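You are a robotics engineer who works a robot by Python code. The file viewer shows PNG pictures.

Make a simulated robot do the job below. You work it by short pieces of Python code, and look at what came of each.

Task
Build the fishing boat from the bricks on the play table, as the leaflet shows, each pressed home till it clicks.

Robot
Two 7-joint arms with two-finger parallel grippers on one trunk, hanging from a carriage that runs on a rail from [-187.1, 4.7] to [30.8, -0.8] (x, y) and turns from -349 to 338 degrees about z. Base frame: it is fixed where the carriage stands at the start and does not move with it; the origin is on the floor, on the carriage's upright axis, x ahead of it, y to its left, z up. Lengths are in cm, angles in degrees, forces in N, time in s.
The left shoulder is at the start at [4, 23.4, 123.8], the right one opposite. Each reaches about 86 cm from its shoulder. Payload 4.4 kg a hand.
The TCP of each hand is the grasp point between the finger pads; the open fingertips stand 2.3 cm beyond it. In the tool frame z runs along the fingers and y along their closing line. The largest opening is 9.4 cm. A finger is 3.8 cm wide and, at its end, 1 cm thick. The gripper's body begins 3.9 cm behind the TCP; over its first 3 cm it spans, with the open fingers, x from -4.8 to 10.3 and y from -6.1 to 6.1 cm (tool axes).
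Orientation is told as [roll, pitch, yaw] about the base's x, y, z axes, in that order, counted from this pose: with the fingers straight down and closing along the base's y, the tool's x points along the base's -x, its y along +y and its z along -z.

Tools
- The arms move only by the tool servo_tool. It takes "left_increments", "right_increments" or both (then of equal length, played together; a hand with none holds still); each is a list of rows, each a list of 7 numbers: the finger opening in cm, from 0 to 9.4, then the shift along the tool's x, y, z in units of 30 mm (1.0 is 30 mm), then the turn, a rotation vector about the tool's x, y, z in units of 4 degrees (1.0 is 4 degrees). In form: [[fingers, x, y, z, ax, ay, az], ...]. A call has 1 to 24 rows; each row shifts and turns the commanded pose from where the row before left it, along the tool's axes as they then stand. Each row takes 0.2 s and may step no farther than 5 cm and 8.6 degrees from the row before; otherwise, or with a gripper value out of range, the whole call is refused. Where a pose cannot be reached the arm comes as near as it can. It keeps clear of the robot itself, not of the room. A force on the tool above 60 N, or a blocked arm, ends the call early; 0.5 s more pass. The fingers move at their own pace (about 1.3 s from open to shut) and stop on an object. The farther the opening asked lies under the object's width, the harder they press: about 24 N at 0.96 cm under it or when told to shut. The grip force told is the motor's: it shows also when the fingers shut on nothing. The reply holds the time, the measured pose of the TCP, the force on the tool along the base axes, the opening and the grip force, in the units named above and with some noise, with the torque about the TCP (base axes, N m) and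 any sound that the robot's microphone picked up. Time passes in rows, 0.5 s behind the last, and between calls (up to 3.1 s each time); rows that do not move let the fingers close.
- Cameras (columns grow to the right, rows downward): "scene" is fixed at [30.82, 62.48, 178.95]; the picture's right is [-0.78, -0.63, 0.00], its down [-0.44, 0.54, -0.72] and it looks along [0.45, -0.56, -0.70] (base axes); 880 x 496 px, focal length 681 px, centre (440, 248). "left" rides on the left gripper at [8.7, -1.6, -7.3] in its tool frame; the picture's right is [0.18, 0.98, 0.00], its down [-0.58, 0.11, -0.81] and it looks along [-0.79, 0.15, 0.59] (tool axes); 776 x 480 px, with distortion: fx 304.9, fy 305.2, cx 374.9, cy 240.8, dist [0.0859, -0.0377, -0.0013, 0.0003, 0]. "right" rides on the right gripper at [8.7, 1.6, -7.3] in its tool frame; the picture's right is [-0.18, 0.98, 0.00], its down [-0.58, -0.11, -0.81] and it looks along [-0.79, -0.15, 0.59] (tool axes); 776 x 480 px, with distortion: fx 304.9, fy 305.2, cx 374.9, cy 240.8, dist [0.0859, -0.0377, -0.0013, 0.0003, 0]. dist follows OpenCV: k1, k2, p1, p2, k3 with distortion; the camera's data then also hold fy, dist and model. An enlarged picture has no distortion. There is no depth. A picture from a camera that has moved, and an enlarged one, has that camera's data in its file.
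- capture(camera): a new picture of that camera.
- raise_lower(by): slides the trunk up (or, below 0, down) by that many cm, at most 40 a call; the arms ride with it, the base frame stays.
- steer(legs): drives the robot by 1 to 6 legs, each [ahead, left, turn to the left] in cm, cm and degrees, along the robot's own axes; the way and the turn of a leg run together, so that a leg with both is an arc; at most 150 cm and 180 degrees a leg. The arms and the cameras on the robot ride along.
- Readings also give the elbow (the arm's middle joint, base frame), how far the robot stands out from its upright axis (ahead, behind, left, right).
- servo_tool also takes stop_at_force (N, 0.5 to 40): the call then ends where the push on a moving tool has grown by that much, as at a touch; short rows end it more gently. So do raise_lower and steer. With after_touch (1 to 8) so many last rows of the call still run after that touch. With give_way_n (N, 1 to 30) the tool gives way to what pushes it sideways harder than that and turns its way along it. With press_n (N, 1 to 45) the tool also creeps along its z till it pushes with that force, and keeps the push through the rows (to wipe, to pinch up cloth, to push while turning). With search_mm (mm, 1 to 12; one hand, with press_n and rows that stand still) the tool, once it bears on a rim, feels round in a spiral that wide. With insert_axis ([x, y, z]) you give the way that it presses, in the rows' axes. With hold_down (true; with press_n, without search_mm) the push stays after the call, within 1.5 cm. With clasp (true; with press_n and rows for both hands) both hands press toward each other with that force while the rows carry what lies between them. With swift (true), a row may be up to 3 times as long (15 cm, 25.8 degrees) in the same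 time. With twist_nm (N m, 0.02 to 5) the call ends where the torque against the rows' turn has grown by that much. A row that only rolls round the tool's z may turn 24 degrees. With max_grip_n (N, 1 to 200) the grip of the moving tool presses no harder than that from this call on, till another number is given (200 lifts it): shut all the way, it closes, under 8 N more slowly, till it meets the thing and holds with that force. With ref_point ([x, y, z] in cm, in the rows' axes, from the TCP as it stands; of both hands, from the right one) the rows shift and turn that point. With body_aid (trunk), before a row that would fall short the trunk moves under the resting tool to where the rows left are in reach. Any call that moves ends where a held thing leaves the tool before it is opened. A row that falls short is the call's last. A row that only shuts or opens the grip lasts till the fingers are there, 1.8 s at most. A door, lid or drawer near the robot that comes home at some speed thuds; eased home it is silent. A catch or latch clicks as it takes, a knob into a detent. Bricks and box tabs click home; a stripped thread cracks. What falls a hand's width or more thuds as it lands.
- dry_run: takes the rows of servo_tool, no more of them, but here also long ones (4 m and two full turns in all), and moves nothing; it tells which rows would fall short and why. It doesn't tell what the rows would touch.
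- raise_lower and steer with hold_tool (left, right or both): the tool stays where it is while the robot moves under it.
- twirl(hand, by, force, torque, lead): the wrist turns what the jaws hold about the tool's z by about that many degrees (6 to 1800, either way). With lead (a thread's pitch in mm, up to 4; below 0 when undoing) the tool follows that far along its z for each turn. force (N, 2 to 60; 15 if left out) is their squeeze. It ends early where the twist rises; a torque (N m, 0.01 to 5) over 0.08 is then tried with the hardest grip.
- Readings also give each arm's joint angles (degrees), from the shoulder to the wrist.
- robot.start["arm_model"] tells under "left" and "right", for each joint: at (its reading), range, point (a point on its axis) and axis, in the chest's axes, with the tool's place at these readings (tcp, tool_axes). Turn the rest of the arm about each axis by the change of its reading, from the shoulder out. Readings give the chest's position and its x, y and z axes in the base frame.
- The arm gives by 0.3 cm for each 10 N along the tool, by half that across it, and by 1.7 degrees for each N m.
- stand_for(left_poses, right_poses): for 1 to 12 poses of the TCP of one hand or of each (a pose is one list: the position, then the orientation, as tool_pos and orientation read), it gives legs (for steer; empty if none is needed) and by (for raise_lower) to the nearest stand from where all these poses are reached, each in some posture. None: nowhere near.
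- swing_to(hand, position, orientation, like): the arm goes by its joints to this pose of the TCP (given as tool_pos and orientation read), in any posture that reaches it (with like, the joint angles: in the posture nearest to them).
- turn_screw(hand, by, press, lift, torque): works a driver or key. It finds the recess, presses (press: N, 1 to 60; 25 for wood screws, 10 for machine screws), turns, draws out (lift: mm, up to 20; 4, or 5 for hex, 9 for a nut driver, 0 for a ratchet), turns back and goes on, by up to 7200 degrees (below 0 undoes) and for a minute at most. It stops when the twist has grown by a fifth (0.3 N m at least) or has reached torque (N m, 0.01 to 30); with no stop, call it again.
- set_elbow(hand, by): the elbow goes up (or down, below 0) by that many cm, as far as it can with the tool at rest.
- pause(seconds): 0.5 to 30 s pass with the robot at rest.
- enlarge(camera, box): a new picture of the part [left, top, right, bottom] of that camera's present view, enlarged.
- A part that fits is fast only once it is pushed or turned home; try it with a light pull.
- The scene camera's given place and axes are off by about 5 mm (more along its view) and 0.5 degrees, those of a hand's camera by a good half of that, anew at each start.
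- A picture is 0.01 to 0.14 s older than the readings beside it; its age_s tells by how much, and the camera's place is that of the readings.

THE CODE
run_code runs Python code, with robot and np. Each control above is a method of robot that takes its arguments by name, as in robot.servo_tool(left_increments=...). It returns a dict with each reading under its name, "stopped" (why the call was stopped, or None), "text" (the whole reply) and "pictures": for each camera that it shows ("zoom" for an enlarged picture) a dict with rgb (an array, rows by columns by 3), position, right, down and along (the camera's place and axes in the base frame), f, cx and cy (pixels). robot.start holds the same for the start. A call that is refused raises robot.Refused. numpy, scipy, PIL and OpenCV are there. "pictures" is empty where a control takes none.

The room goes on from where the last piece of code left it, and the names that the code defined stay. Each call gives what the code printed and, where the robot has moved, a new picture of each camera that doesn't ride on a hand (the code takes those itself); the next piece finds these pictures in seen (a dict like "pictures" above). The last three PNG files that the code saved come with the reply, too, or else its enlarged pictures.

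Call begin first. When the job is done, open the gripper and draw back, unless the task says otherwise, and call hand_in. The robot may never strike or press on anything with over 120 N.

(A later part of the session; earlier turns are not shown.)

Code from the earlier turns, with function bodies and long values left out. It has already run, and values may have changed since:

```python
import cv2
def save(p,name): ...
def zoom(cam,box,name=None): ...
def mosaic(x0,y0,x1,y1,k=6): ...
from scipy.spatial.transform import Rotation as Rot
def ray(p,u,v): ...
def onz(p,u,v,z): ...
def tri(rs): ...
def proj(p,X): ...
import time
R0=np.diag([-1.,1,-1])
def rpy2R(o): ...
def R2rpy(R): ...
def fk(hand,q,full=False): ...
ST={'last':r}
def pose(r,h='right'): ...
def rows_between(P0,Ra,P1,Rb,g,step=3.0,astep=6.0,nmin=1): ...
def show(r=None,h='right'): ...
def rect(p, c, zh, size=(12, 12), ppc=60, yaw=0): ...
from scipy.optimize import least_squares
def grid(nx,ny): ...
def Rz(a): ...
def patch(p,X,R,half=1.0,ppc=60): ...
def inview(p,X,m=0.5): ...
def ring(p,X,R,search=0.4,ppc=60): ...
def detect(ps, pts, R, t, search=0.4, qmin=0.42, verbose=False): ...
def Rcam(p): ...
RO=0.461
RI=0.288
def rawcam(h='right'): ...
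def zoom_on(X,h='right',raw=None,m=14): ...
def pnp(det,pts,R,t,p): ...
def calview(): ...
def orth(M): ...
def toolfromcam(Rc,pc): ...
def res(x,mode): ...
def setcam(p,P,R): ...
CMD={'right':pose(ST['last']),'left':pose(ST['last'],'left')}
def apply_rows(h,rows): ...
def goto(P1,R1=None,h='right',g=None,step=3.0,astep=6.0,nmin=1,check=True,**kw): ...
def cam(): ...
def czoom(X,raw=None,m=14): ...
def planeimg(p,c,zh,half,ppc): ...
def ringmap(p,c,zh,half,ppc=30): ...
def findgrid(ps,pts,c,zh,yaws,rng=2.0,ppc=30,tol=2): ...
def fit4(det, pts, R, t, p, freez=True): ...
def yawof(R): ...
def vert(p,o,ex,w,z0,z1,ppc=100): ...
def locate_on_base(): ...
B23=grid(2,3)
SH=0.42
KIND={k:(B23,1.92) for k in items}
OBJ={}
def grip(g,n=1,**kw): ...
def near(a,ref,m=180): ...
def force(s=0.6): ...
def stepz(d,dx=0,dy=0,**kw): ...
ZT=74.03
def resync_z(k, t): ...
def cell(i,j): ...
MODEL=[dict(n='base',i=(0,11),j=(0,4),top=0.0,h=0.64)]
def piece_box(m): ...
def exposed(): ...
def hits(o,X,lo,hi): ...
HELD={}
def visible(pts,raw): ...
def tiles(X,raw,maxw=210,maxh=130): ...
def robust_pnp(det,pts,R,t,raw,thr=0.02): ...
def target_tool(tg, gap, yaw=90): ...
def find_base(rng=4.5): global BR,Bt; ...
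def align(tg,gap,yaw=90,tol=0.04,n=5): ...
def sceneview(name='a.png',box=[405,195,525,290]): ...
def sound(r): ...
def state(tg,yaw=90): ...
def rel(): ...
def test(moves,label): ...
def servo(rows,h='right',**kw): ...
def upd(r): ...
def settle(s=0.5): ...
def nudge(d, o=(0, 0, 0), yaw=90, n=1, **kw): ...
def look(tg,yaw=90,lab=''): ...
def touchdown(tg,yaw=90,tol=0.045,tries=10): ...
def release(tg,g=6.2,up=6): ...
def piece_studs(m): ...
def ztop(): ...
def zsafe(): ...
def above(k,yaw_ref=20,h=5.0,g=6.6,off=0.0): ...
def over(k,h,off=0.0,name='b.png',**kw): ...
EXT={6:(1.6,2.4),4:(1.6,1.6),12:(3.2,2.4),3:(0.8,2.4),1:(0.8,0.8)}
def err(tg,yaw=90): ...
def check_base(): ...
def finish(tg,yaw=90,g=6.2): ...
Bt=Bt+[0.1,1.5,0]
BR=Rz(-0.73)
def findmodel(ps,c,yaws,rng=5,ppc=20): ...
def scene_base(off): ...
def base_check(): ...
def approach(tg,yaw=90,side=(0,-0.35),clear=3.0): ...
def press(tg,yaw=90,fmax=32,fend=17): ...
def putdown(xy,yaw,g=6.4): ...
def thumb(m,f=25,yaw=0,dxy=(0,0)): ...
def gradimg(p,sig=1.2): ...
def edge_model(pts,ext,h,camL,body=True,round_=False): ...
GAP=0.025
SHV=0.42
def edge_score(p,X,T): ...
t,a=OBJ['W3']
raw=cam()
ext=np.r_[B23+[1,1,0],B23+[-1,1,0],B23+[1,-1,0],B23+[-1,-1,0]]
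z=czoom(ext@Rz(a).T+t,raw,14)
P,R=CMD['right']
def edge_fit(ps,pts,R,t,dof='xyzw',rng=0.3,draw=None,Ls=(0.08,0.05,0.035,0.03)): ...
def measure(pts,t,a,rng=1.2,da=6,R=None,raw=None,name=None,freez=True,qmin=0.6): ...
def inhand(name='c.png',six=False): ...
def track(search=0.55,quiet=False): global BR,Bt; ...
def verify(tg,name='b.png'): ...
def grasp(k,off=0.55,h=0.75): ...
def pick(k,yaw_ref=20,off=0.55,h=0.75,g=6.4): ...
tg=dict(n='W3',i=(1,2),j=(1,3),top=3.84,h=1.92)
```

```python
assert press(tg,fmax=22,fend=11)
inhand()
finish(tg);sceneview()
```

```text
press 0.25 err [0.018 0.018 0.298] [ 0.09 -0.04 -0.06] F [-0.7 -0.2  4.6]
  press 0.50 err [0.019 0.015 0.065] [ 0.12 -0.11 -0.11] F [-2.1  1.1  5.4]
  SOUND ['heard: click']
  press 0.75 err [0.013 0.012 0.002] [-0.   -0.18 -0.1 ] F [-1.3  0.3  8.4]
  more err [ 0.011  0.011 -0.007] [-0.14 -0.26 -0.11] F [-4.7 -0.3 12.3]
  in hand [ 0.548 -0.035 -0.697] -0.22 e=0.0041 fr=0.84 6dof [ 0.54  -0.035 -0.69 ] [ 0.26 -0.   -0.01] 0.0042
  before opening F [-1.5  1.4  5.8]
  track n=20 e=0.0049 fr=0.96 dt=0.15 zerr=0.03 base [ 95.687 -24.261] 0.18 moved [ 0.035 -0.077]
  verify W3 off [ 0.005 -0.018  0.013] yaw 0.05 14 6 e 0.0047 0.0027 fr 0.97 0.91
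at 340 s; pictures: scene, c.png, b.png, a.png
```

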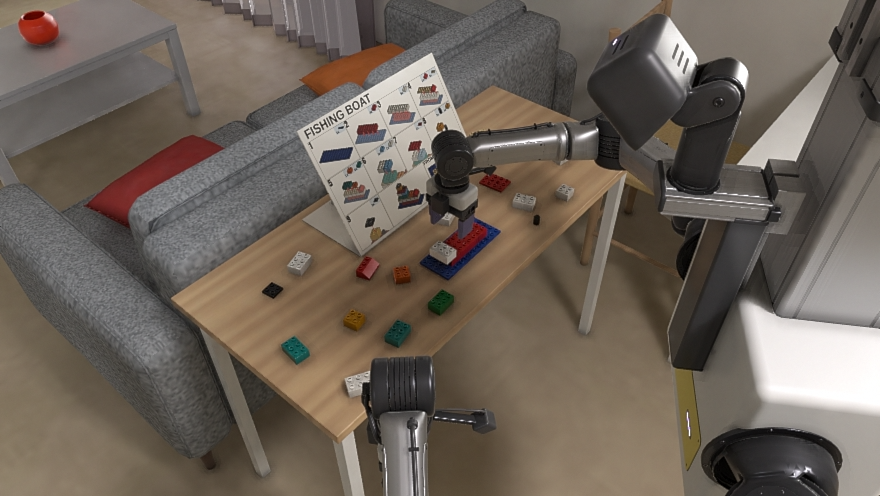

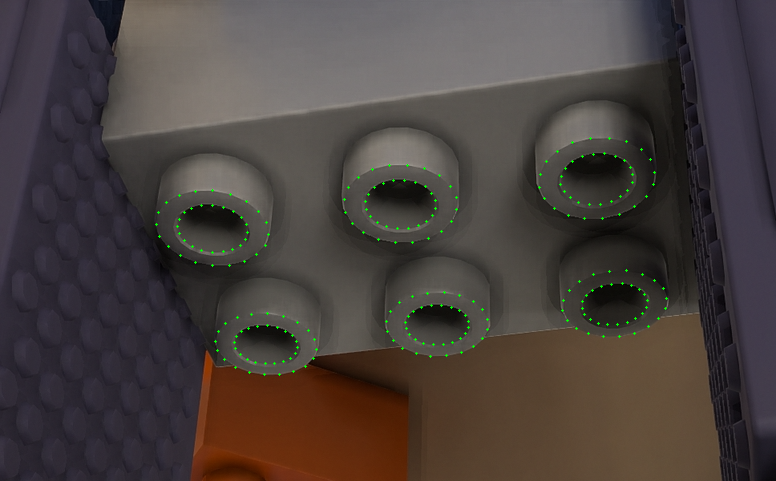

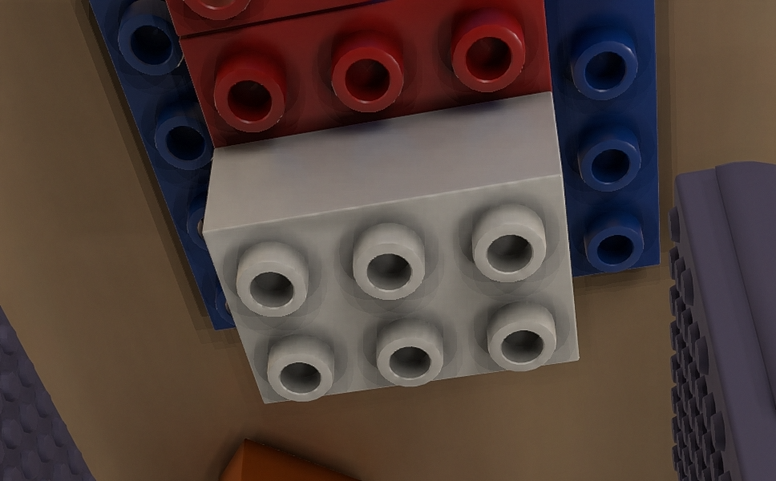

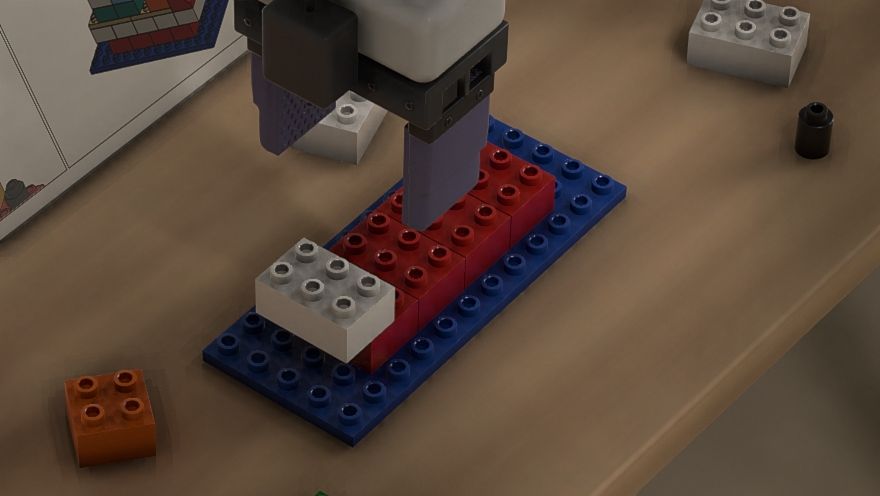

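```python
pick('W4',yaw_ref=18)
tg=dict(n='W4',i=(3,4),j=(1,3),top=3.84,h=1.92)
approach(tg);touchdown(tg)
assert press(tg,fend=19)
finish(tg);sceneview()
```

```text
W4 at [104.163 -29.878  76.358] 17.7 6 0.0049
W4 17.62 6 0.0031 in tool [-0.544  0.128  2.928] tip over table 2.97
W4 17.64 6 0.0037 in tool [-0.649 -0.081  0.603] tip over table 0.64
  grip 4.67 24.2 [0.6, -0.1, -0.3]
  in hand [ 0.653 -0.034 -0.611] -0.13 e=0.0043 fr=0.88 6dof [ 0.644 -0.033 -0.604] [ 0.15  0.09 -0.01] 0.0042
  scene check: shift [-0.05  0.15] yaw -0.3 q 0.40/0.33
  track n=24 e=0.0048 fr=0.96 dt=0.15 zerr=0.06 base [ 95.675 -24.122] 0.13 moved [-0.012  0.139]
  track n=14 e=0.0051 fr=0.96 dt=0.37 zerr=-0.05 base [ 95.684 -24.243] 0.11 moved [ 0.009 -0.12 ]
  in hand [ 0.651 -0.032 -0.61 ] -0.12 e=0.0041 fr=0.81 6dof [ 0.645 -0.031 -0.606] [ 0.06  0.06 -0.06] 0.0037
  scene check: shift [-0.05  0.1 ] yaw 0.1 q 0.28/0.21
  start err [-0.004 -0.254  0.944] [-0.2  -0.2  -0.16] F [ 0.  -0.9  0. ]
  hover err [0.028 0.032 0.842] [-0.19 -0.22 -0.15] F [-0.1  0.1  0.2]
  hover err [0.022 0.023 0.631] [-0.2  -0.23 -0.15] F [ 0.1 -0.1 -0.3]
  touch err [-0.002  0.012  0.333] [-0.18 -0.22 -0.12] F [0.2 0.  2.8]
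  press 0.25 err [-0.003  0.013  0.307] [-0.23 -0.22 -0.13] F [-1.7 -1.   6.5]
  press 0.50 err [-0.003  0.015  0.267] [-0.22 -0.2   0.11] F [-1.2 -0.4 10.4]
  press 0.75 err [-0.004  0.011  0.067] [-0.29 -0.32  0.06] F [-2.1  0.3 12.2]
  SOUND ['heard: click']
  press 1.00 err [-0.002  0.011 -0.014] [-0.28 -0.33  0.06] F [-5.1  1.1 17.3]
  more err [-0.     0.011 -0.017] [-0.27 -0.34  0.07] F [-6.3  0.4 22.7]
  before opening F [-0.4  1.2  2.9]
  track n=32 e=0.0040 fr=0.95 dt=0.13 zerr=-0.04 base [ 95.815 -24.165] 0.13 moved [ 0.082 -0.018]
  verify W4 off [-0.012 -0.027  0.026] yaw 0.22 22 6 e 0.0042 0.0031 fr 0.96 0.94
at 372 s; pictures: scene, c.png, b.png, a.png
```

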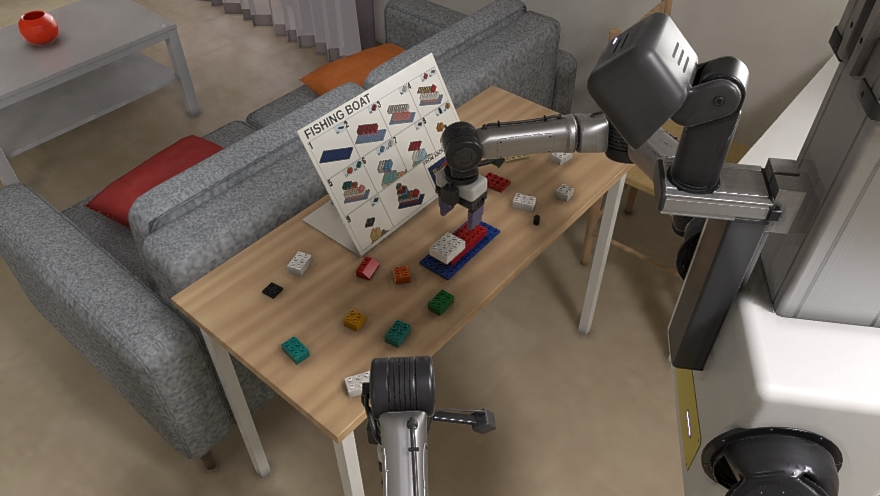

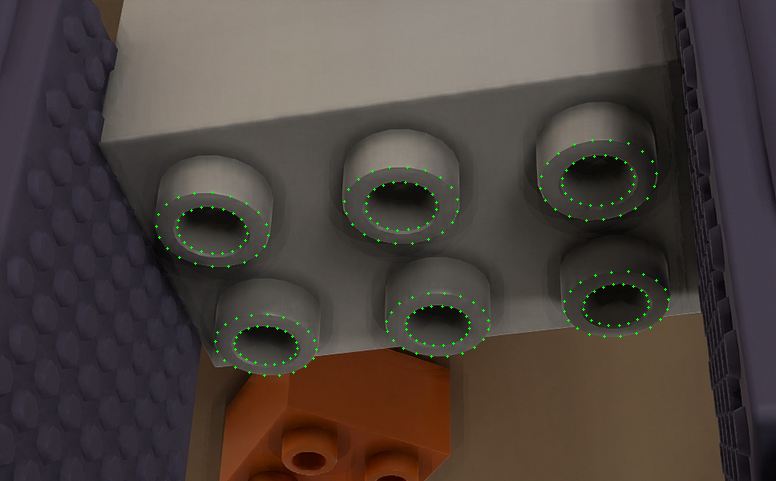

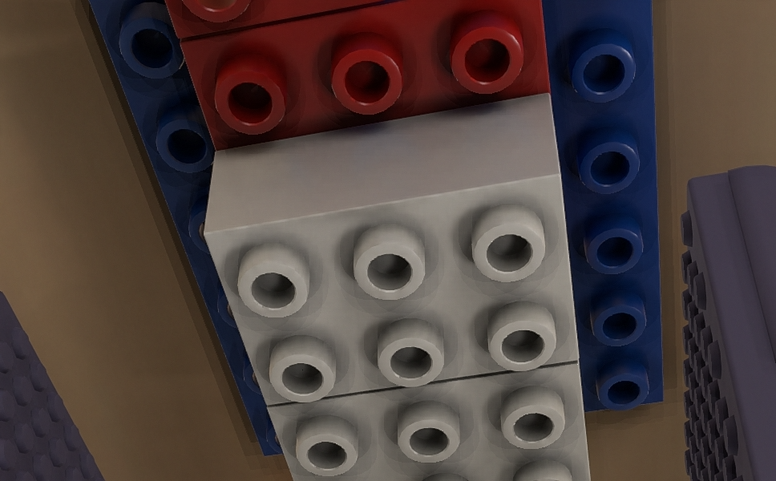

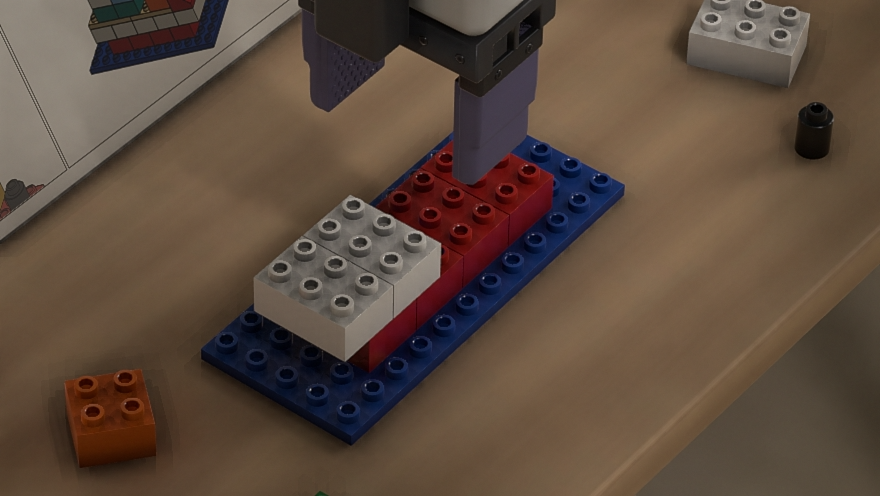

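```python
pick('W2',yaw_ref=-30)
tg=dict(n='W2',i=(5,6),j=(1,3),top=3.84,h=1.92)
approach(tg);touchdown(tg)
assert press(tg,fend=19)
finish(tg);sceneview()
```

```text
W2 at [87.553 16.372 76.314] -31.12 6 0.0048
W2 -31.2 6 0.0047 in tool [-0.633  0.037  2.784] tip over table 2.82
W2 -31.06 6 0.0039 in tool [-0.503 -0.078  0.731] tip over table 0.77
  grip 4.7 24.4 [0.0, 0.3, 0.2]
  in hand [ 0.517 -0.037 -0.759] -0.17 e=0.0043 fr=0.84 6dof [ 0.497 -0.033 -0.741] [ 0.22  0.15 -0.01] 0.0043
  scene check: shift [-0.05  0.  ] yaw 0.1 q 0.42/0.35
  track n=17 e=0.0038 fr=0.98 dt=0.22 zerr=-0.07 base [ 95.832 -24.251] 0.02 moved [ 0.016 -0.085]
  track n=16 e=0.0051 fr=0.96 dt=0.20 zerr=-0.00 base [ 95.738 -24.225] 0.21 moved [-0.094  0.026]
  in hand [ 0.518 -0.036 -0.759] -0.18 e=0.0042 fr=0.86 6dof [ 0.503 -0.034 -0.746] [ 0.2   0.18 -0.02] 0.0035
  scene check: shift [0.  0.1] yaw -0.3 q 0.31/0.24
  start err [-0.005 -0.281  1.057] [0.16 0.24 0.02] F [-0.5  0.7 -0.8]
  hover err [-0.042 -0.013  0.812] [ 0.14  0.24 -0.  ] F [1.  0.4 0.4]
  hover err [-0.04  -0.011  0.57 ] [0.16 0.23 0.03] F [-0.1  0.1 -0.7]
  touch err [0.019 0.05  0.329] [0.12 0.2  0.  ] F [-0.2  0.7  1.9]
  press 0.25 err [0.024 0.044 0.293] [ 0.19  0.09 -0.06] F [-1.2  0.6  6.9]
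  press 0.50 err [0.017 0.029 0.27 ] [ 0.04 -0.25 -0.08] F [-1.8  1.7  9.4]
  press 0.75 err [0.019 0.025 0.251] [ 0.04 -0.36 -0.07] F [-4.2  1.4 15.1]
  SOUND ['heard: click']
  press 1.00 err [ 0.016  0.026 -0.027] [ 0.03 -0.37 -0.06] F [-3.3  1.2 16. ]
  more err [ 0.018  0.027 -0.029] [ 0.05 -0.34 -0.06] F [-6.1  0.1 21.1]
  before opening F [0.4 1.  3.4]
  track n=36 e=0.0043 fr=0.95 dt=0.13 zerr=0.01 base [ 95.753 -24.283] 0.30 moved [-0.143 -0.039]
  verify W2 off [-0.001 -0.012  0.012] yaw 0.04 34 6 e 0.0045 0.0034 fr 0.95 0.93
at 407 s; pictures: scene, c.png, b.png, a.png
```

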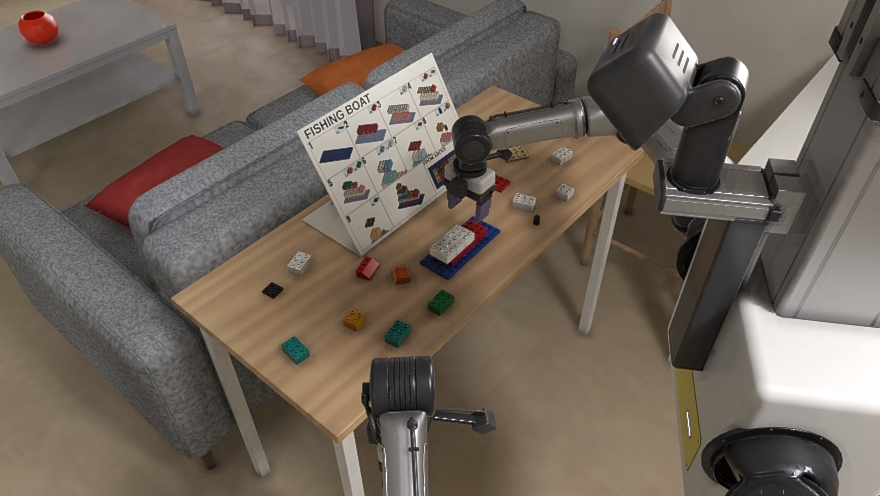

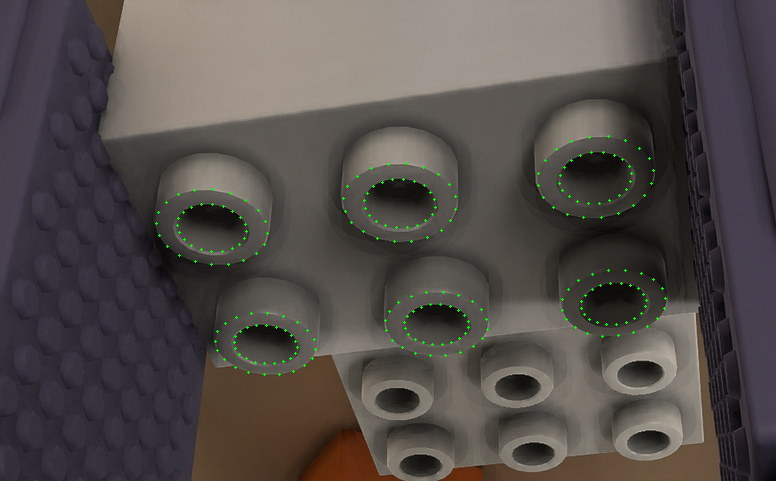

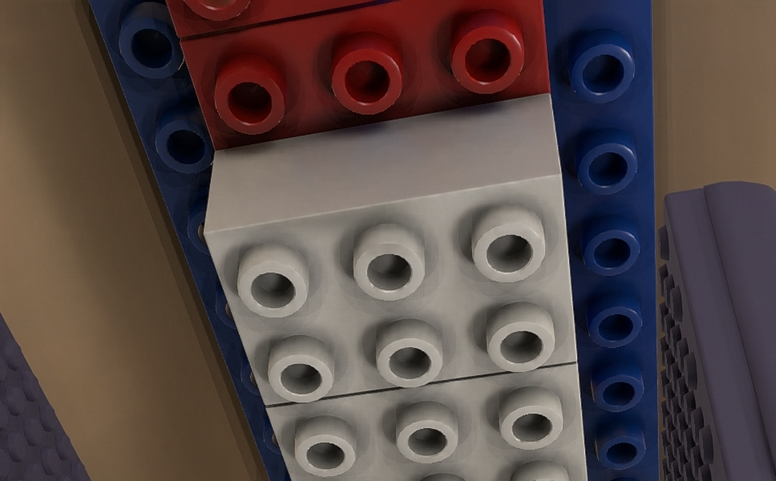

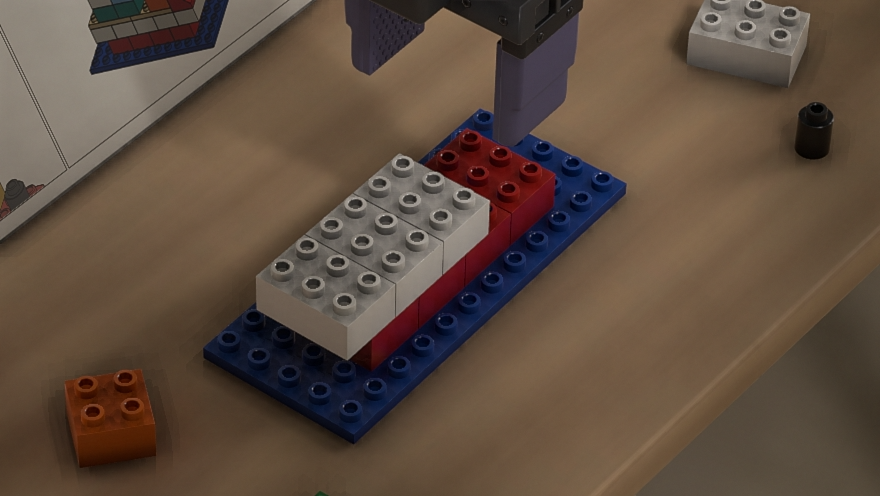

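```python
assert MODEL[-1]['n']=='W2' and not HELD
pick('W5',yaw_ref=108)
tg=dict(n='W5',i=(7,8),j=(1,3),top=3.84,h=1.92)
approach(tg);touchdown(tg)
assert press(tg,fend=19)
finish(tg);sceneview()
```

```text
W5 at [ 92.839 -44.927  76.481] 108.04 6 0.0052
W5 108.0 6 0.0048 in tool [-0.572 -0.152  2.771] tip over table 2.81
W5 108.09 6 0.0033 in tool [-0.414  0.036  0.744] tip over table 0.79
W5 108.09 6 0.0042 in tool [-0.626  0.019  0.637] tip over table 0.68
  grip 4.63 24.0 [0.2, -0.3, -0.5]
  in hand [ 0.624 -0.03  -0.628] -0.18 e=0.0023 fr=0.87 6dof [ 0.629 -0.032 -0.632] [ 0.14 -0.15 -0.05] 0.0024
  scene check: shift [-0.05  0.  ] yaw -0.2 q 0.42/0.35
  track n=24 e=0.0044 fr=0.97 dt=0.07 zerr=0.01 base [ 95.747 -24.274] 0.21 moved [-0.005  0.009]
  track n=17 e=0.0053 fr=0.96 dt=0.21 zerr=0.01 base [ 95.609 -24.248] 0.17 moved [-0.138  0.026]
  in hand [ 0.632 -0.031 -0.635] -0.16 e=0.0040 fr=0.82 6dof [ 0.639 -0.033 -0.641] [ 0.13 -0.2  -0.06] 0.0041
  scene check: shift [0.15 0.  ] yaw 0.2 q 0.36/0.30
  start err [ 0.151 -0.411  0.882] [-0.23 -0.02 -0.24] F [-0.6  1.5  0.8]
  hover err [-0.002  0.005  0.779] [ 0.15  0.28 -0.24] F [ 0.2 -0.3  0.3]
  hover err [ 0.005 -0.003  0.681] [ 0.46 -0.1   0.26] F [-0.5  0.4 -0.1]
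  touch err [-0.032 -0.092  0.422] [ 0.37 -0.18  0.27] F [-0.8  0.1  2.1]
  hover err [-0.053 -0.1    0.73 ] [ 0.46 -0.12  0.29] F [ 0.1 -0.1 -0.2]
  touch err [-0.002 -0.004  0.378] [-0.2  -0.09 -0.15] F [ 0.1  0.7 -0.1]
  press 0.25 err [ 0.    -0.007  0.338] [-0.22 -0.12 -0.19] F [-1.2  0.3  4.2]
  press 0.50 err [ 0.002 -0.013  0.299] [-0.22 -0.33 -0.15] F [-2.   0.3 11.4]
  press 0.75 err [ 0.004 -0.023  0.283] [-0.21 -0.47 -0.16] F [-4.   1.2 16.1]
  press 1.00 err [ 0.004 -0.024  0.055] [-0.1  -0.58 -0.19] F [-3.   1.9 14.8]
  SOUND ['heard: click']
  press 1.25 err [ 0.003 -0.022  0.017] [-0.17 -0.5  -0.19] F [-4.2  0.9 19.6]
  before opening F [0.4 0.6 5.9]
  track n=45 e=0.0054 fr=0.95 dt=0.17 zerr=0.09 base [ 95.658 -24.343] 0.70 moved [-0.102  0.137]
  verify W5 off [-0.008 -0.059  0.063] yaw -0.02 40 6 e 0.0056 0.0040 fr 0.95 0.93
at 441 s; pictures: scene, c.png, b.png, a.png
```

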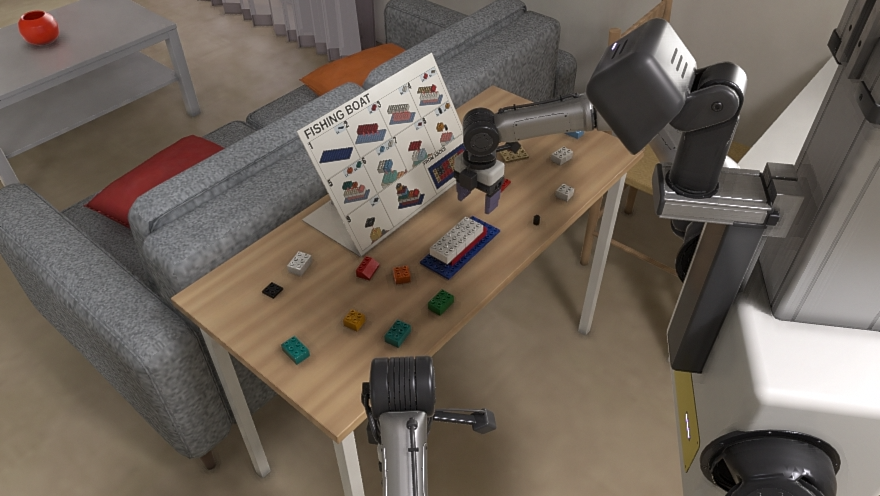

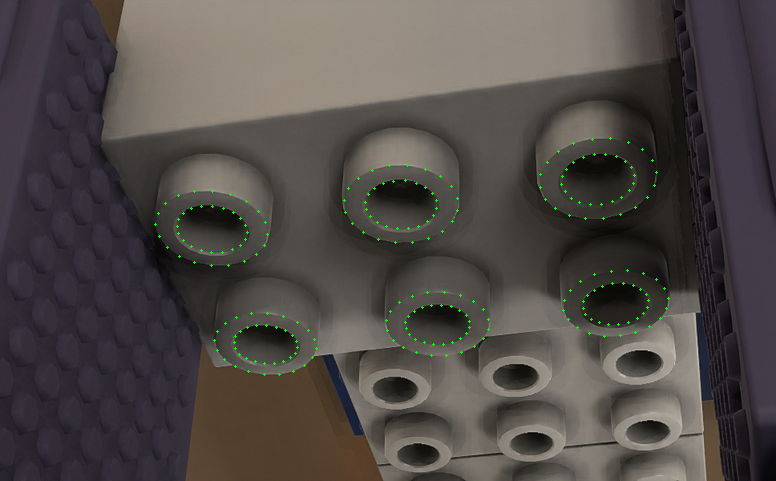

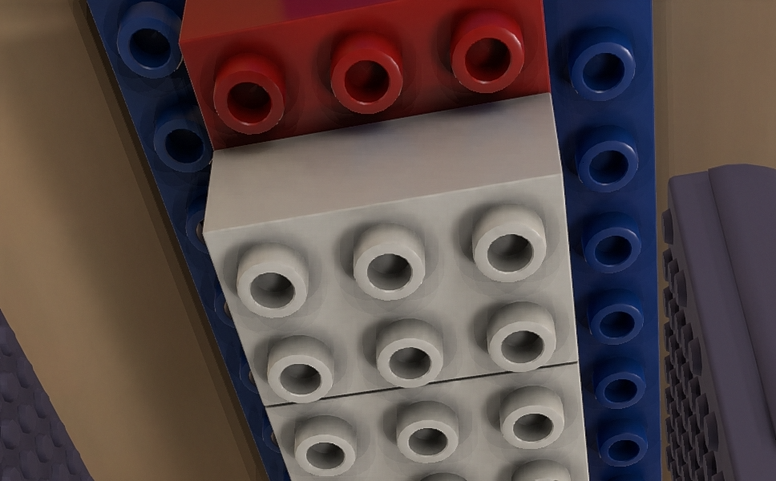

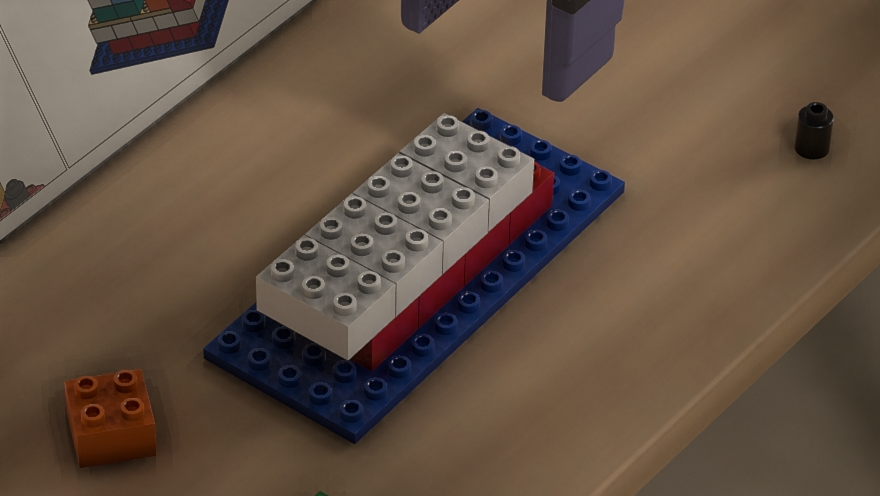

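```python
def verify(tg,name='b.png'):
    raw=cam();allp=exposed();allp=allp[visible(allp,raw)];mine=piece_studs(tg)
    own=np.array([np.abs(mine-p).sum(1).min()<.01 for p in allp])
    ps=tiles(allp@BR.T+Bt,raw)
    R1,t1,e,fr=edge_fit(ps,allp[~own],BR,Bt,'xyzuvw',0.15)
    c=mine.mean(0);pts=allp[own]-c
    z=czoom(np.r_[(mine+[1.5,1.5,0]),(mine-[1.5,1.5,2.5]),(mine+[1.5,-1.5,-2.5]),(mine+[-1.5,1.5,0])]@BR.T+Bt,raw,5);save(z,name)
    R2,t2,e2,fr2=edge_fit(z,pts,R1,R1@c+t1,'xyzw' if len(pts)>1 else 'xy',0.3,Ls=(0.14,0.1,0.07,0.05,0.035))
    o=R1.T@(t2-t1)-c;v=R1.T@(t2-raw['position']);o2=o-v*(o[:2]@v[:2])/(v[:2]@v[:2])
    print('  verify',tg['n'],'off',o,'on grid: dz %.3f'%o2[2],'yaw %.2f'%yawof(R1.T@R2),(~own).sum(),own.sum(),'e %.4f %.4f fr %.2f %.2f'%(e,e2,fr,fr2))
verify(MODEL[-1])
goto([90,-42,100],40)
r=upd(robot.steer(legs=[[0,0,10]]));r=upd(robot.raise_lower(by=-11));show();print(r['robot x, y, heading'],r['left_tool_pos'])
goto([93,-55,89],0);settle();show()
raw=cam();save(raw,'a.png')
for k in ('TP1','TP2','RP','W6'):
    try:
        t,a,n,e=measure(KIND[k][0],*OBJ[k]);print(k,t,a,e,OBJ[k])
    except Exception as ex: print(k,ex)
```

```text
verify W5 off [-0.008 -0.061  0.066] on grid: dz -0.007 yaw -0.02 40 6 e 0.0056 0.0042 fr 0.95 0.93
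t 446.4 pos [96.31, -31.04, 89.14] ori [0.2, -0.1, 49.9] F [-0.1, -0.1, 0.0] T [0.0, 0.01, 0.0] w 6.19 0.1 q [37.8, 109.0, -50.0, 99.8, 103.4, -77.2, -15.0] chest [30.46, -0.69, 102.64]
[30.91, -0.64, 39.8] [57.61, 34.97, 84.15]
t 449.2 pos [93.25, -54.83, 89.17] ori [0.1, -0.1, 0.0] F [-0.4, 0.3, 0.1] T [-0.02, 0.0, 0.01] w 6.19 0.0 q [43.1, 119.9, -75.4, 76.1, 119.3, -70.0, -6.1] chest [30.44, -0.69, 102.63]
TP1 [116.653 -60.664  75.202] -22.368950887582166 0.004774481028929906 (array([116.236, -60.425,  75.09 ]), np.float64(-22.5))
TP2 [106.121 -59.891  75.212] 57.364761707197395 0.004707095803239826 (array([105.819, -59.724,  75.09 ]), np.float64(57.0))
RP poor fit e=0.0051 fr=0.34
W6 [ 95.715 -66.202  76.497] -8.068498243253313 0.0033900687551473704 (array([ 95.478, -66.04 ,  76.37 ]), np.float64(-7.5))
at 449 s; pictures: scene, b.png, a.png
```

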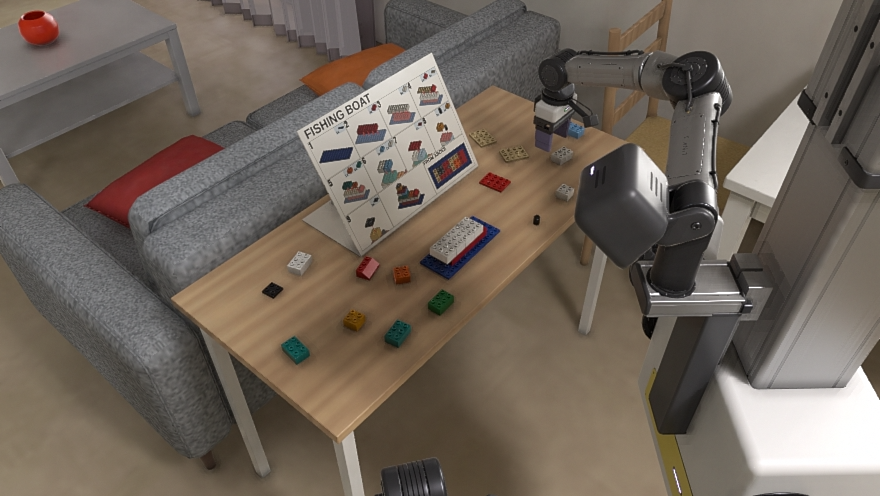

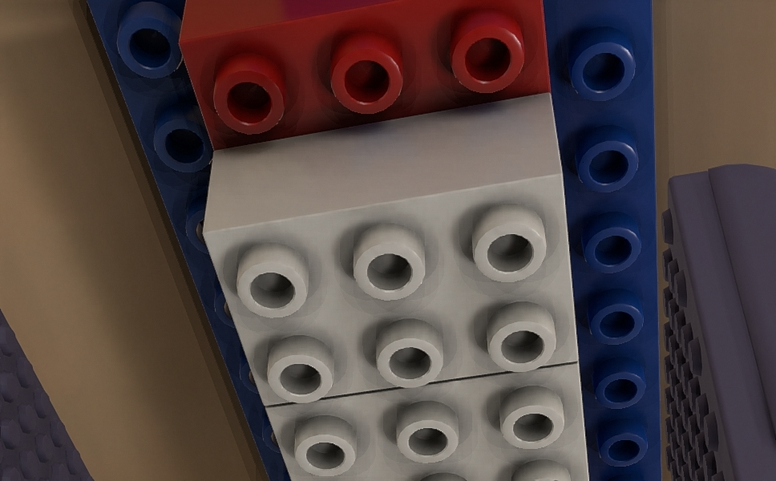

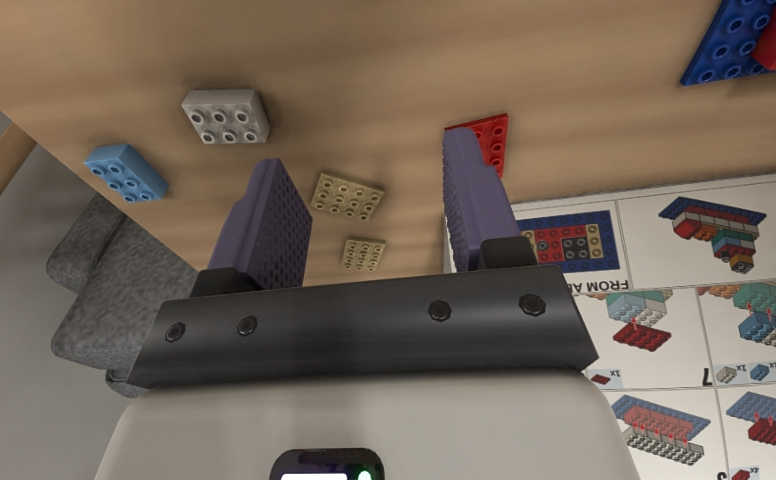

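```python
pick('W6',yaw_ref=0,off=0.5);show()
tg=dict(n='W6',i=(9,10),j=(1,3),top=3.84,h=1.92)
approach(tg);show();touchdown(tg);sceneview()
```

```text
W6 at [ 95.547 -66.137  76.331] -8.17 6 0.0032
W6 -8.11 6 0.0047 in tool [-0.525 -0.095  2.827] tip over table 2.86
W6 -8.1 6 0.0042 in tool [-0.318 -0.022  0.689] tip over table 0.73
W6 -8.02 6 0.0036 in tool [-0.588 -0.003  0.588] tip over table 0.63
  grip 4.66 24.0 [0.5, 0.0, -1.1]
  in hand [ 0.557 -0.028 -0.568] -0.23 e=0.0043 fr=0.75 6dof [ 0.579 -0.034 -0.587] [ 0.13 -0.35 -0.07] 0.0041
t 460.4 pos [95.0, -66.14, 84.72] ori [-0.2, 0.5, -8.2] F [0.4, -1.0, 0.1] T [0.0, -0.01, 0.01] w 4.66 24.2 q [50.7, 104.2, -87.2, 37.4, 124.1, -77.4, -22.4] chest [30.44, -0.69, 102.63]
  scene check: shift [0.1  0.05] yaw 0.2 q 0.43/0.35
  track n=19 e=0.0035 fr=0.98 dt=0.14 zerr=0.02 base [ 95.813 -24.373] 0.47 moved [ 0.155 -0.03 ]
  track n=14 e=0.0040 fr=0.97 dt=0.10 zerr=-0.07 base [ 95.744 -24.388] 0.69 moved [-0.069 -0.015]
  in hand [ 0.549 -0.026 -0.563] -0.23 e=0.0043 fr=0.82 6dof [ 0.578 -0.033 -0.588] [ 0.19 -0.53 -0.02] 0.0039
  scene check: shift [0.  0.1] yaw 0.2 q 0.40/0.34
t 468.0 pos [95.93, -31.71, 80.41] ori [0.1, 0.0, 90.8] F [0.3, 0.7, -0.5] T [-0.01, -0.04, 0.02] w 4.66 23.7 q [45.2, 104.5, -66.0, 99.4, 97.3, -69.0, -55.1] chest [30.55, -0.74, 102.49]
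  start err [ 0.131 -0.403  0.979] [-0.04  0.25 -0.05] F [ 0.1 -0.3 -0.3]
  hover err [-0.029 -0.038  0.874] [ 0.3  -0.17 -0.02] F [-0.2  0.  -0.4]
  hover err [-0.032 -0.046  0.665] [ 0.28 -0.13 -0.04] F [ 0.7 -0.2 -0.8]
  touch err [ 0.015 -0.034  0.329] [ 0.32  0.12 -0.24] F [-0.6 -0.5  1.7]
at 472 s; pictures: scene, b.png, c.png, a.png
```

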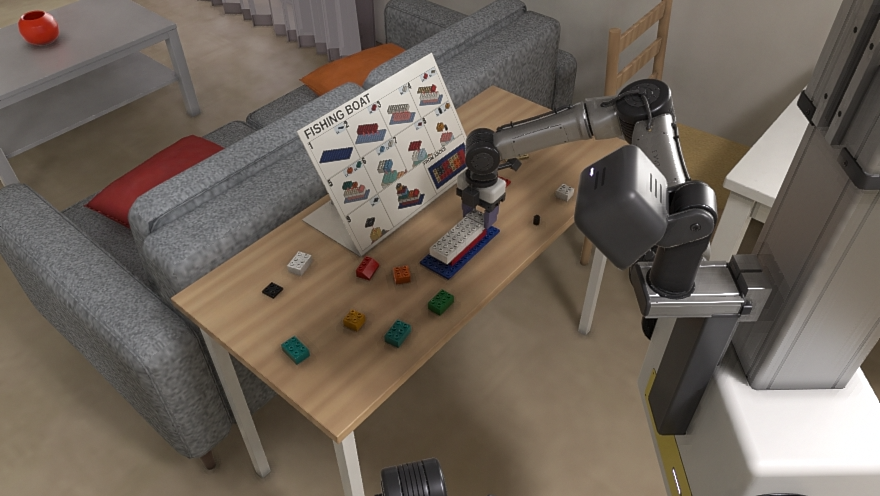

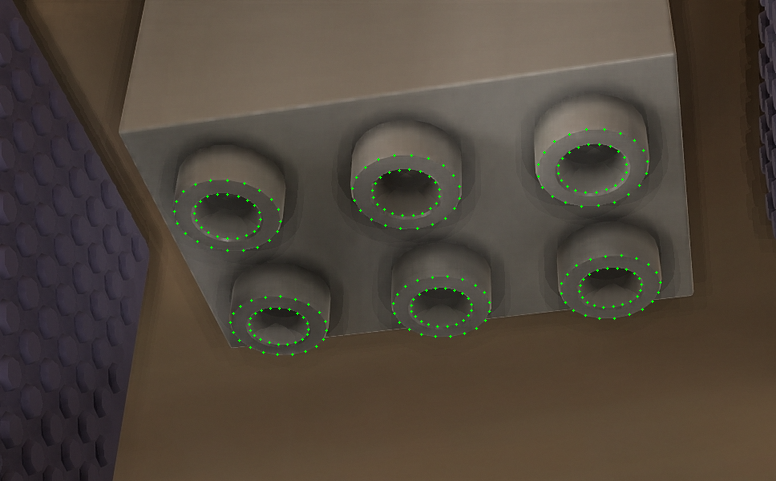

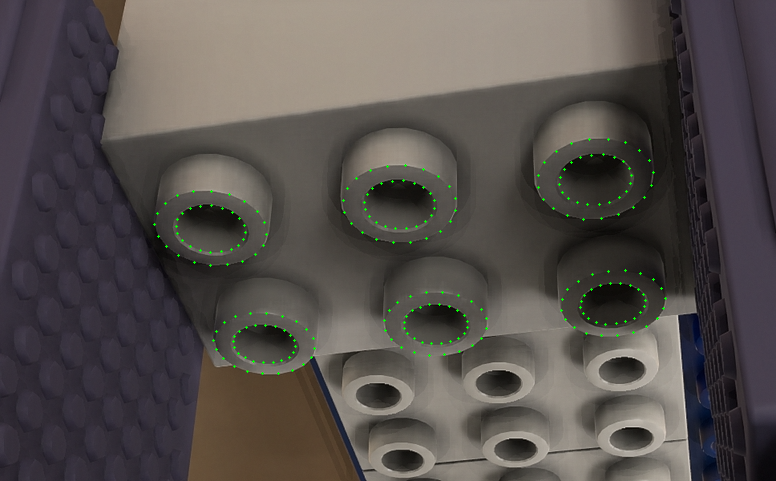

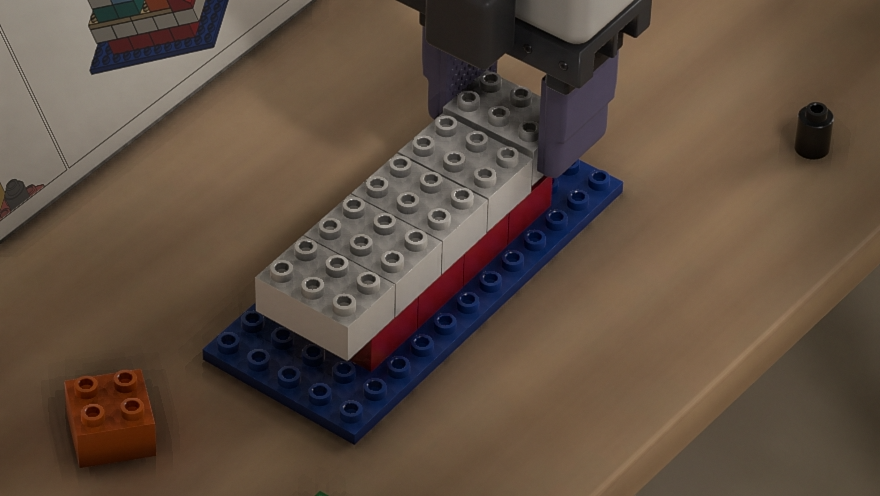

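```python
assert press(tg,fmax=22,fend=10)
inhand()
finish(tg);sceneview()
def tilted(az,th,yaw=None):
    # fingers lean outward along azimuth az by th degrees
    yaw=az+90 if yaw is None else yaw
    ax=np.array([np.sin(np.radians(az)),-np.cos(np.radians(az)),0])
    return Rot.from_rotvec(ax*np.radians(th)).as_matrix()@rpy2R([0,0,yaw])
def shoulder(r=None):
    r=r or ST['last'];return np.array(r['chest position'])+np.array(r['chest axes']).T@np.array([4,-23.43,0])
sh=shoulder();print(sh)
OBJ['TP1']=(np.array([116.5,-60.6,75.09]),-22.4);OBJ['TP2']=(np.array([106.0,-59.85,75.09]),57.3)
for k,back in(('TP2',0),('TP1',1.6),('LB',0.8)):
    t=OBJ[k][0];d=(t-sh)[:2];az=np.degrees(np.arctan2(d[1],d[0]));c=t-back*np.r_[d/np.linalg.norm(d),0]
    for th in (10,15,20,30,35,40):
        R=tilted(az,th);P=c-R[:,2]*2.3+np.r_[d/np.linalg.norm(d),0]*0.7*np.cos(np.radians(th))+[0,0,0.7*np.sin(np.radians(th))];W=P-R[:,2]*16.2
        print(k,round(az),th,R[:,2],W,np.linalg.norm((W-sh)[:2]).round(1),np.linalg.norm(W-sh).round(1))
```

```text
press 0.25 err [ 0.014 -0.032  0.281] [ 0.32  0.1  -0.27] F [-0.9 -1.1  5.7]
  press 0.50 err [ 0.014 -0.057  0.052] [ 0.34 -0.33 -0.19] F [-0.5 -0.6  5.7]
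  SOUND ['heard: click']
  press 0.75 err [ 0.004 -0.058  0.025] [ 0.06 -0.4  -0.19] F [-1.2  0.7  9.3]
  more err [ 0.006 -0.066  0.025] [ 0.06 -0.54 -0.17] F [-4.2  1.  13.8]
  in hand [ 0.55  -0.023 -0.563] -0.22 e=0.0046 fr=0.78 6dof [ 0.579 -0.031 -0.588] [ 0.2  -0.56  0.01] 0.0036
  before opening F [1.3 0.5 1.6]
  track n=41 e=0.0048 fr=0.93 dt=0.23 zerr=0.02 base [ 95.853 -24.325] 0.94 moved [-0.031 -0.055]
  verify W6 off [-0.009 -0.071  0.049] on grid: dz -0.037 yaw -0.12 35 6 e 0.0048 0.0048 fr 0.95 0.96
[ 48.513 -16.092 102.408]
TP2 -37 10 [ 0.138 -0.105 -0.985] [103.992 -58.322  93.43 ] 69.7 70.3
TP2 -37 15 [ 0.206 -0.157 -0.966] [102.728 -57.359  93.141] 68.1 68.8
TP2 -37 20 [ 0.272 -0.207 -0.94 ] [101.489 -56.416  92.714] 66.6 67.3
TP2 -37 30 [ 0.398 -0.303 -0.866] [ 99.122 -54.615  91.461] 63.6 64.5
TP2 -37 35 [ 0.456 -0.347 -0.819] [ 98.013 -53.77   90.646] 62.2 63.3
TP2 -37 40 [ 0.511 -0.389 -0.766] [ 96.964 -52.972  89.712] 60.9 62.2
TP1 -33 10 [ 0.145 -0.095 -0.985] [113.05  -58.342  93.43 ] 77.1 77.7
TP1 -33 15 [ 0.217 -0.142 -0.966] [111.721 -57.471  93.141] 75.5 76.1
TP1 -33 20 [ 0.286 -0.187 -0.94 ] [110.418 -56.618  92.714] 74.0 74.6
TP1 -33 30 [ 0.418 -0.274 -0.866] [107.929 -54.989  91.461] 71.0 71.9
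TP1 -33 35 [ 0.48  -0.314 -0.819] [106.763 -54.226  90.646] 69.6 70.6
TP1 -33 40 [ 0.538 -0.352 -0.766] [105.661 -53.504  89.712] 68.3 69.5
LB -51 10 [ 0.11  -0.134 -0.985] [ 96.927 -75.155  94.71 ] 76.4 76.8
LB -51 15 [ 0.164 -0.2   -0.966] [ 95.92  -73.926  94.421] 74.8 75.2
LB -51 20 [ 0.217 -0.265 -0.94 ] [ 94.932 -72.721  93.994] 73.2 73.7
LB -51 30 [ 0.317 -0.387 -0.866] [ 93.047 -70.421  92.741] 70.2 70.9
LB -51 35 [ 0.364 -0.444 -0.819] [ 92.163 -69.343  91.926] 68.9 69.6
LB -51 40 [ 0.407 -0.497 -0.766] [ 91.328 -68.324  90.992] 67.5 68.5
at 481 s; pictures: scene, c.png, b.png, a.png
```

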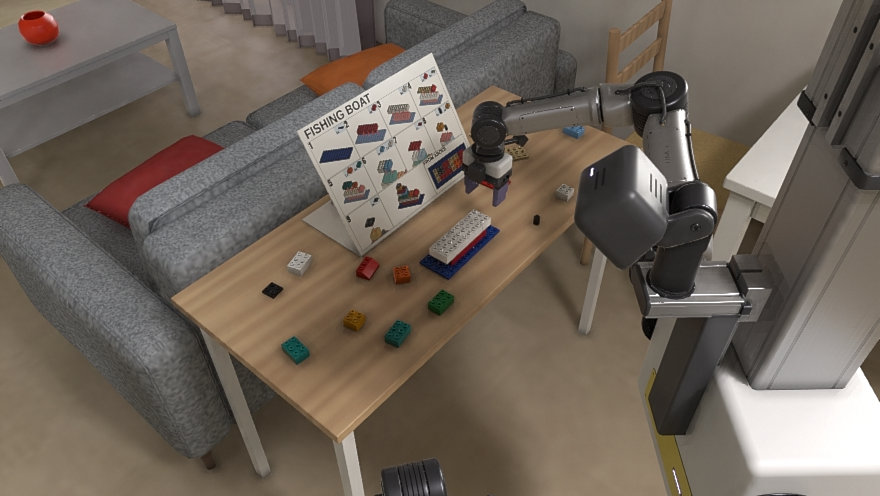

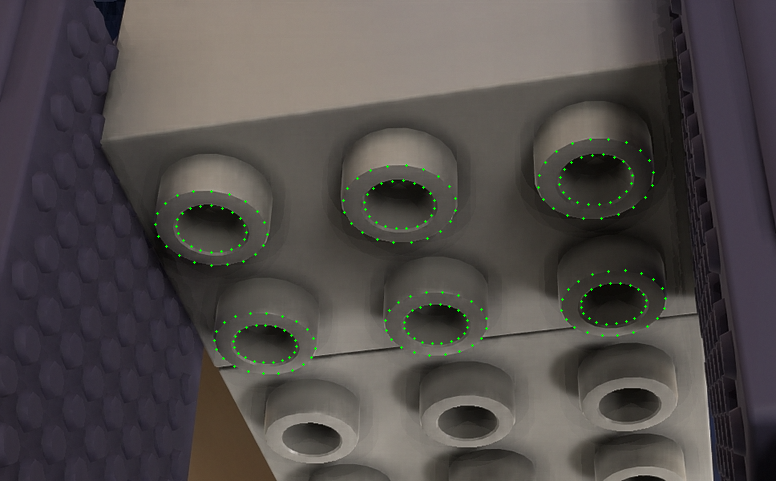

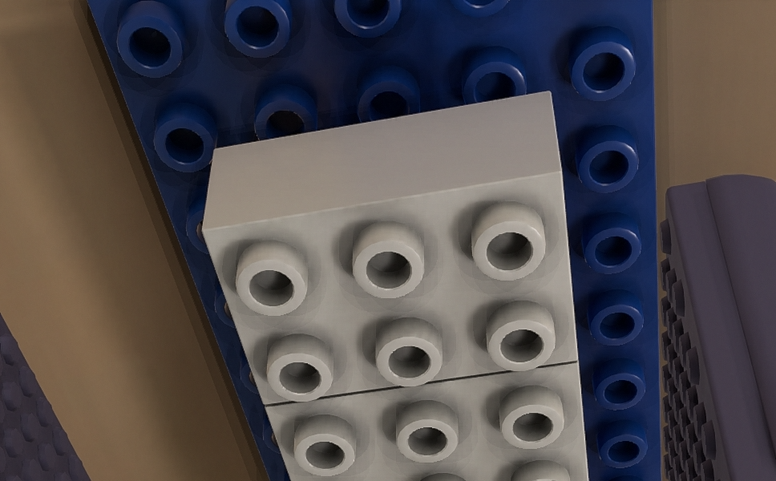

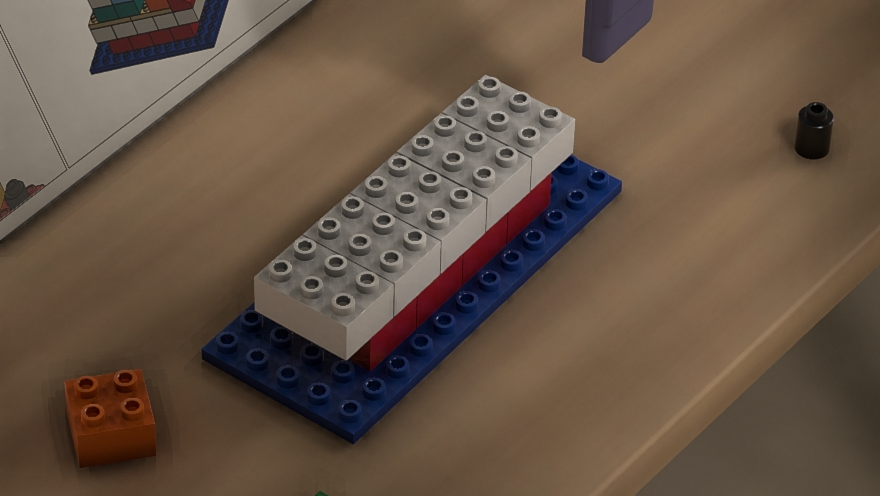

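```python
goto([92,-45,95],60)
r=upd(robot.raise_lower(by=-8));sh=shoulder();print(sh,r['left_tool_pos'])
def dragpose(k,th,back=0.0):
    t=OBJ[k][0];d=(t-shoulder())[:2];u=np.r_[d/np.linalg.norm(d),0];az=np.degrees(np.arctan2(d[1],d[0]));c=t-back*u
    R=tilted(az,th);P=c-R[:,2]*2.3+u*0.7*np.cos(np.radians(th))+[0,0,0.7*np.sin(np.radians(th))];return P,R,u
P,R,u=dragpose('TP2',16)
goto(P-4*u+[0,0,7],R,g=0);grip(0);goto(P+[0,0,1.2],R);settle();show();print(ST['last']['right_elbow'])
zoom('scene',[450,90,590,200],'a.png');save(rawcam(),'b.png')
```

```text
[ 48.663 -16.042  94.513] [57.61, 34.97, 76.04]
t 487.7 pos [106.04, -59.82, 78.9] ori [-16.1, 0.1, 52.6] F [-1.2, 0.6, 0.4] T [-0.01, 0.02, 0.01] w 0.0 18.5 q [47.7, 98.1, -63.7, 42.3, 98.8, -68.8, -66.5] chest [30.54, -0.63, 94.51]
[72.18, -45.35, 97.39]
at 488 s; pictures: scene, a.png, b.png
```

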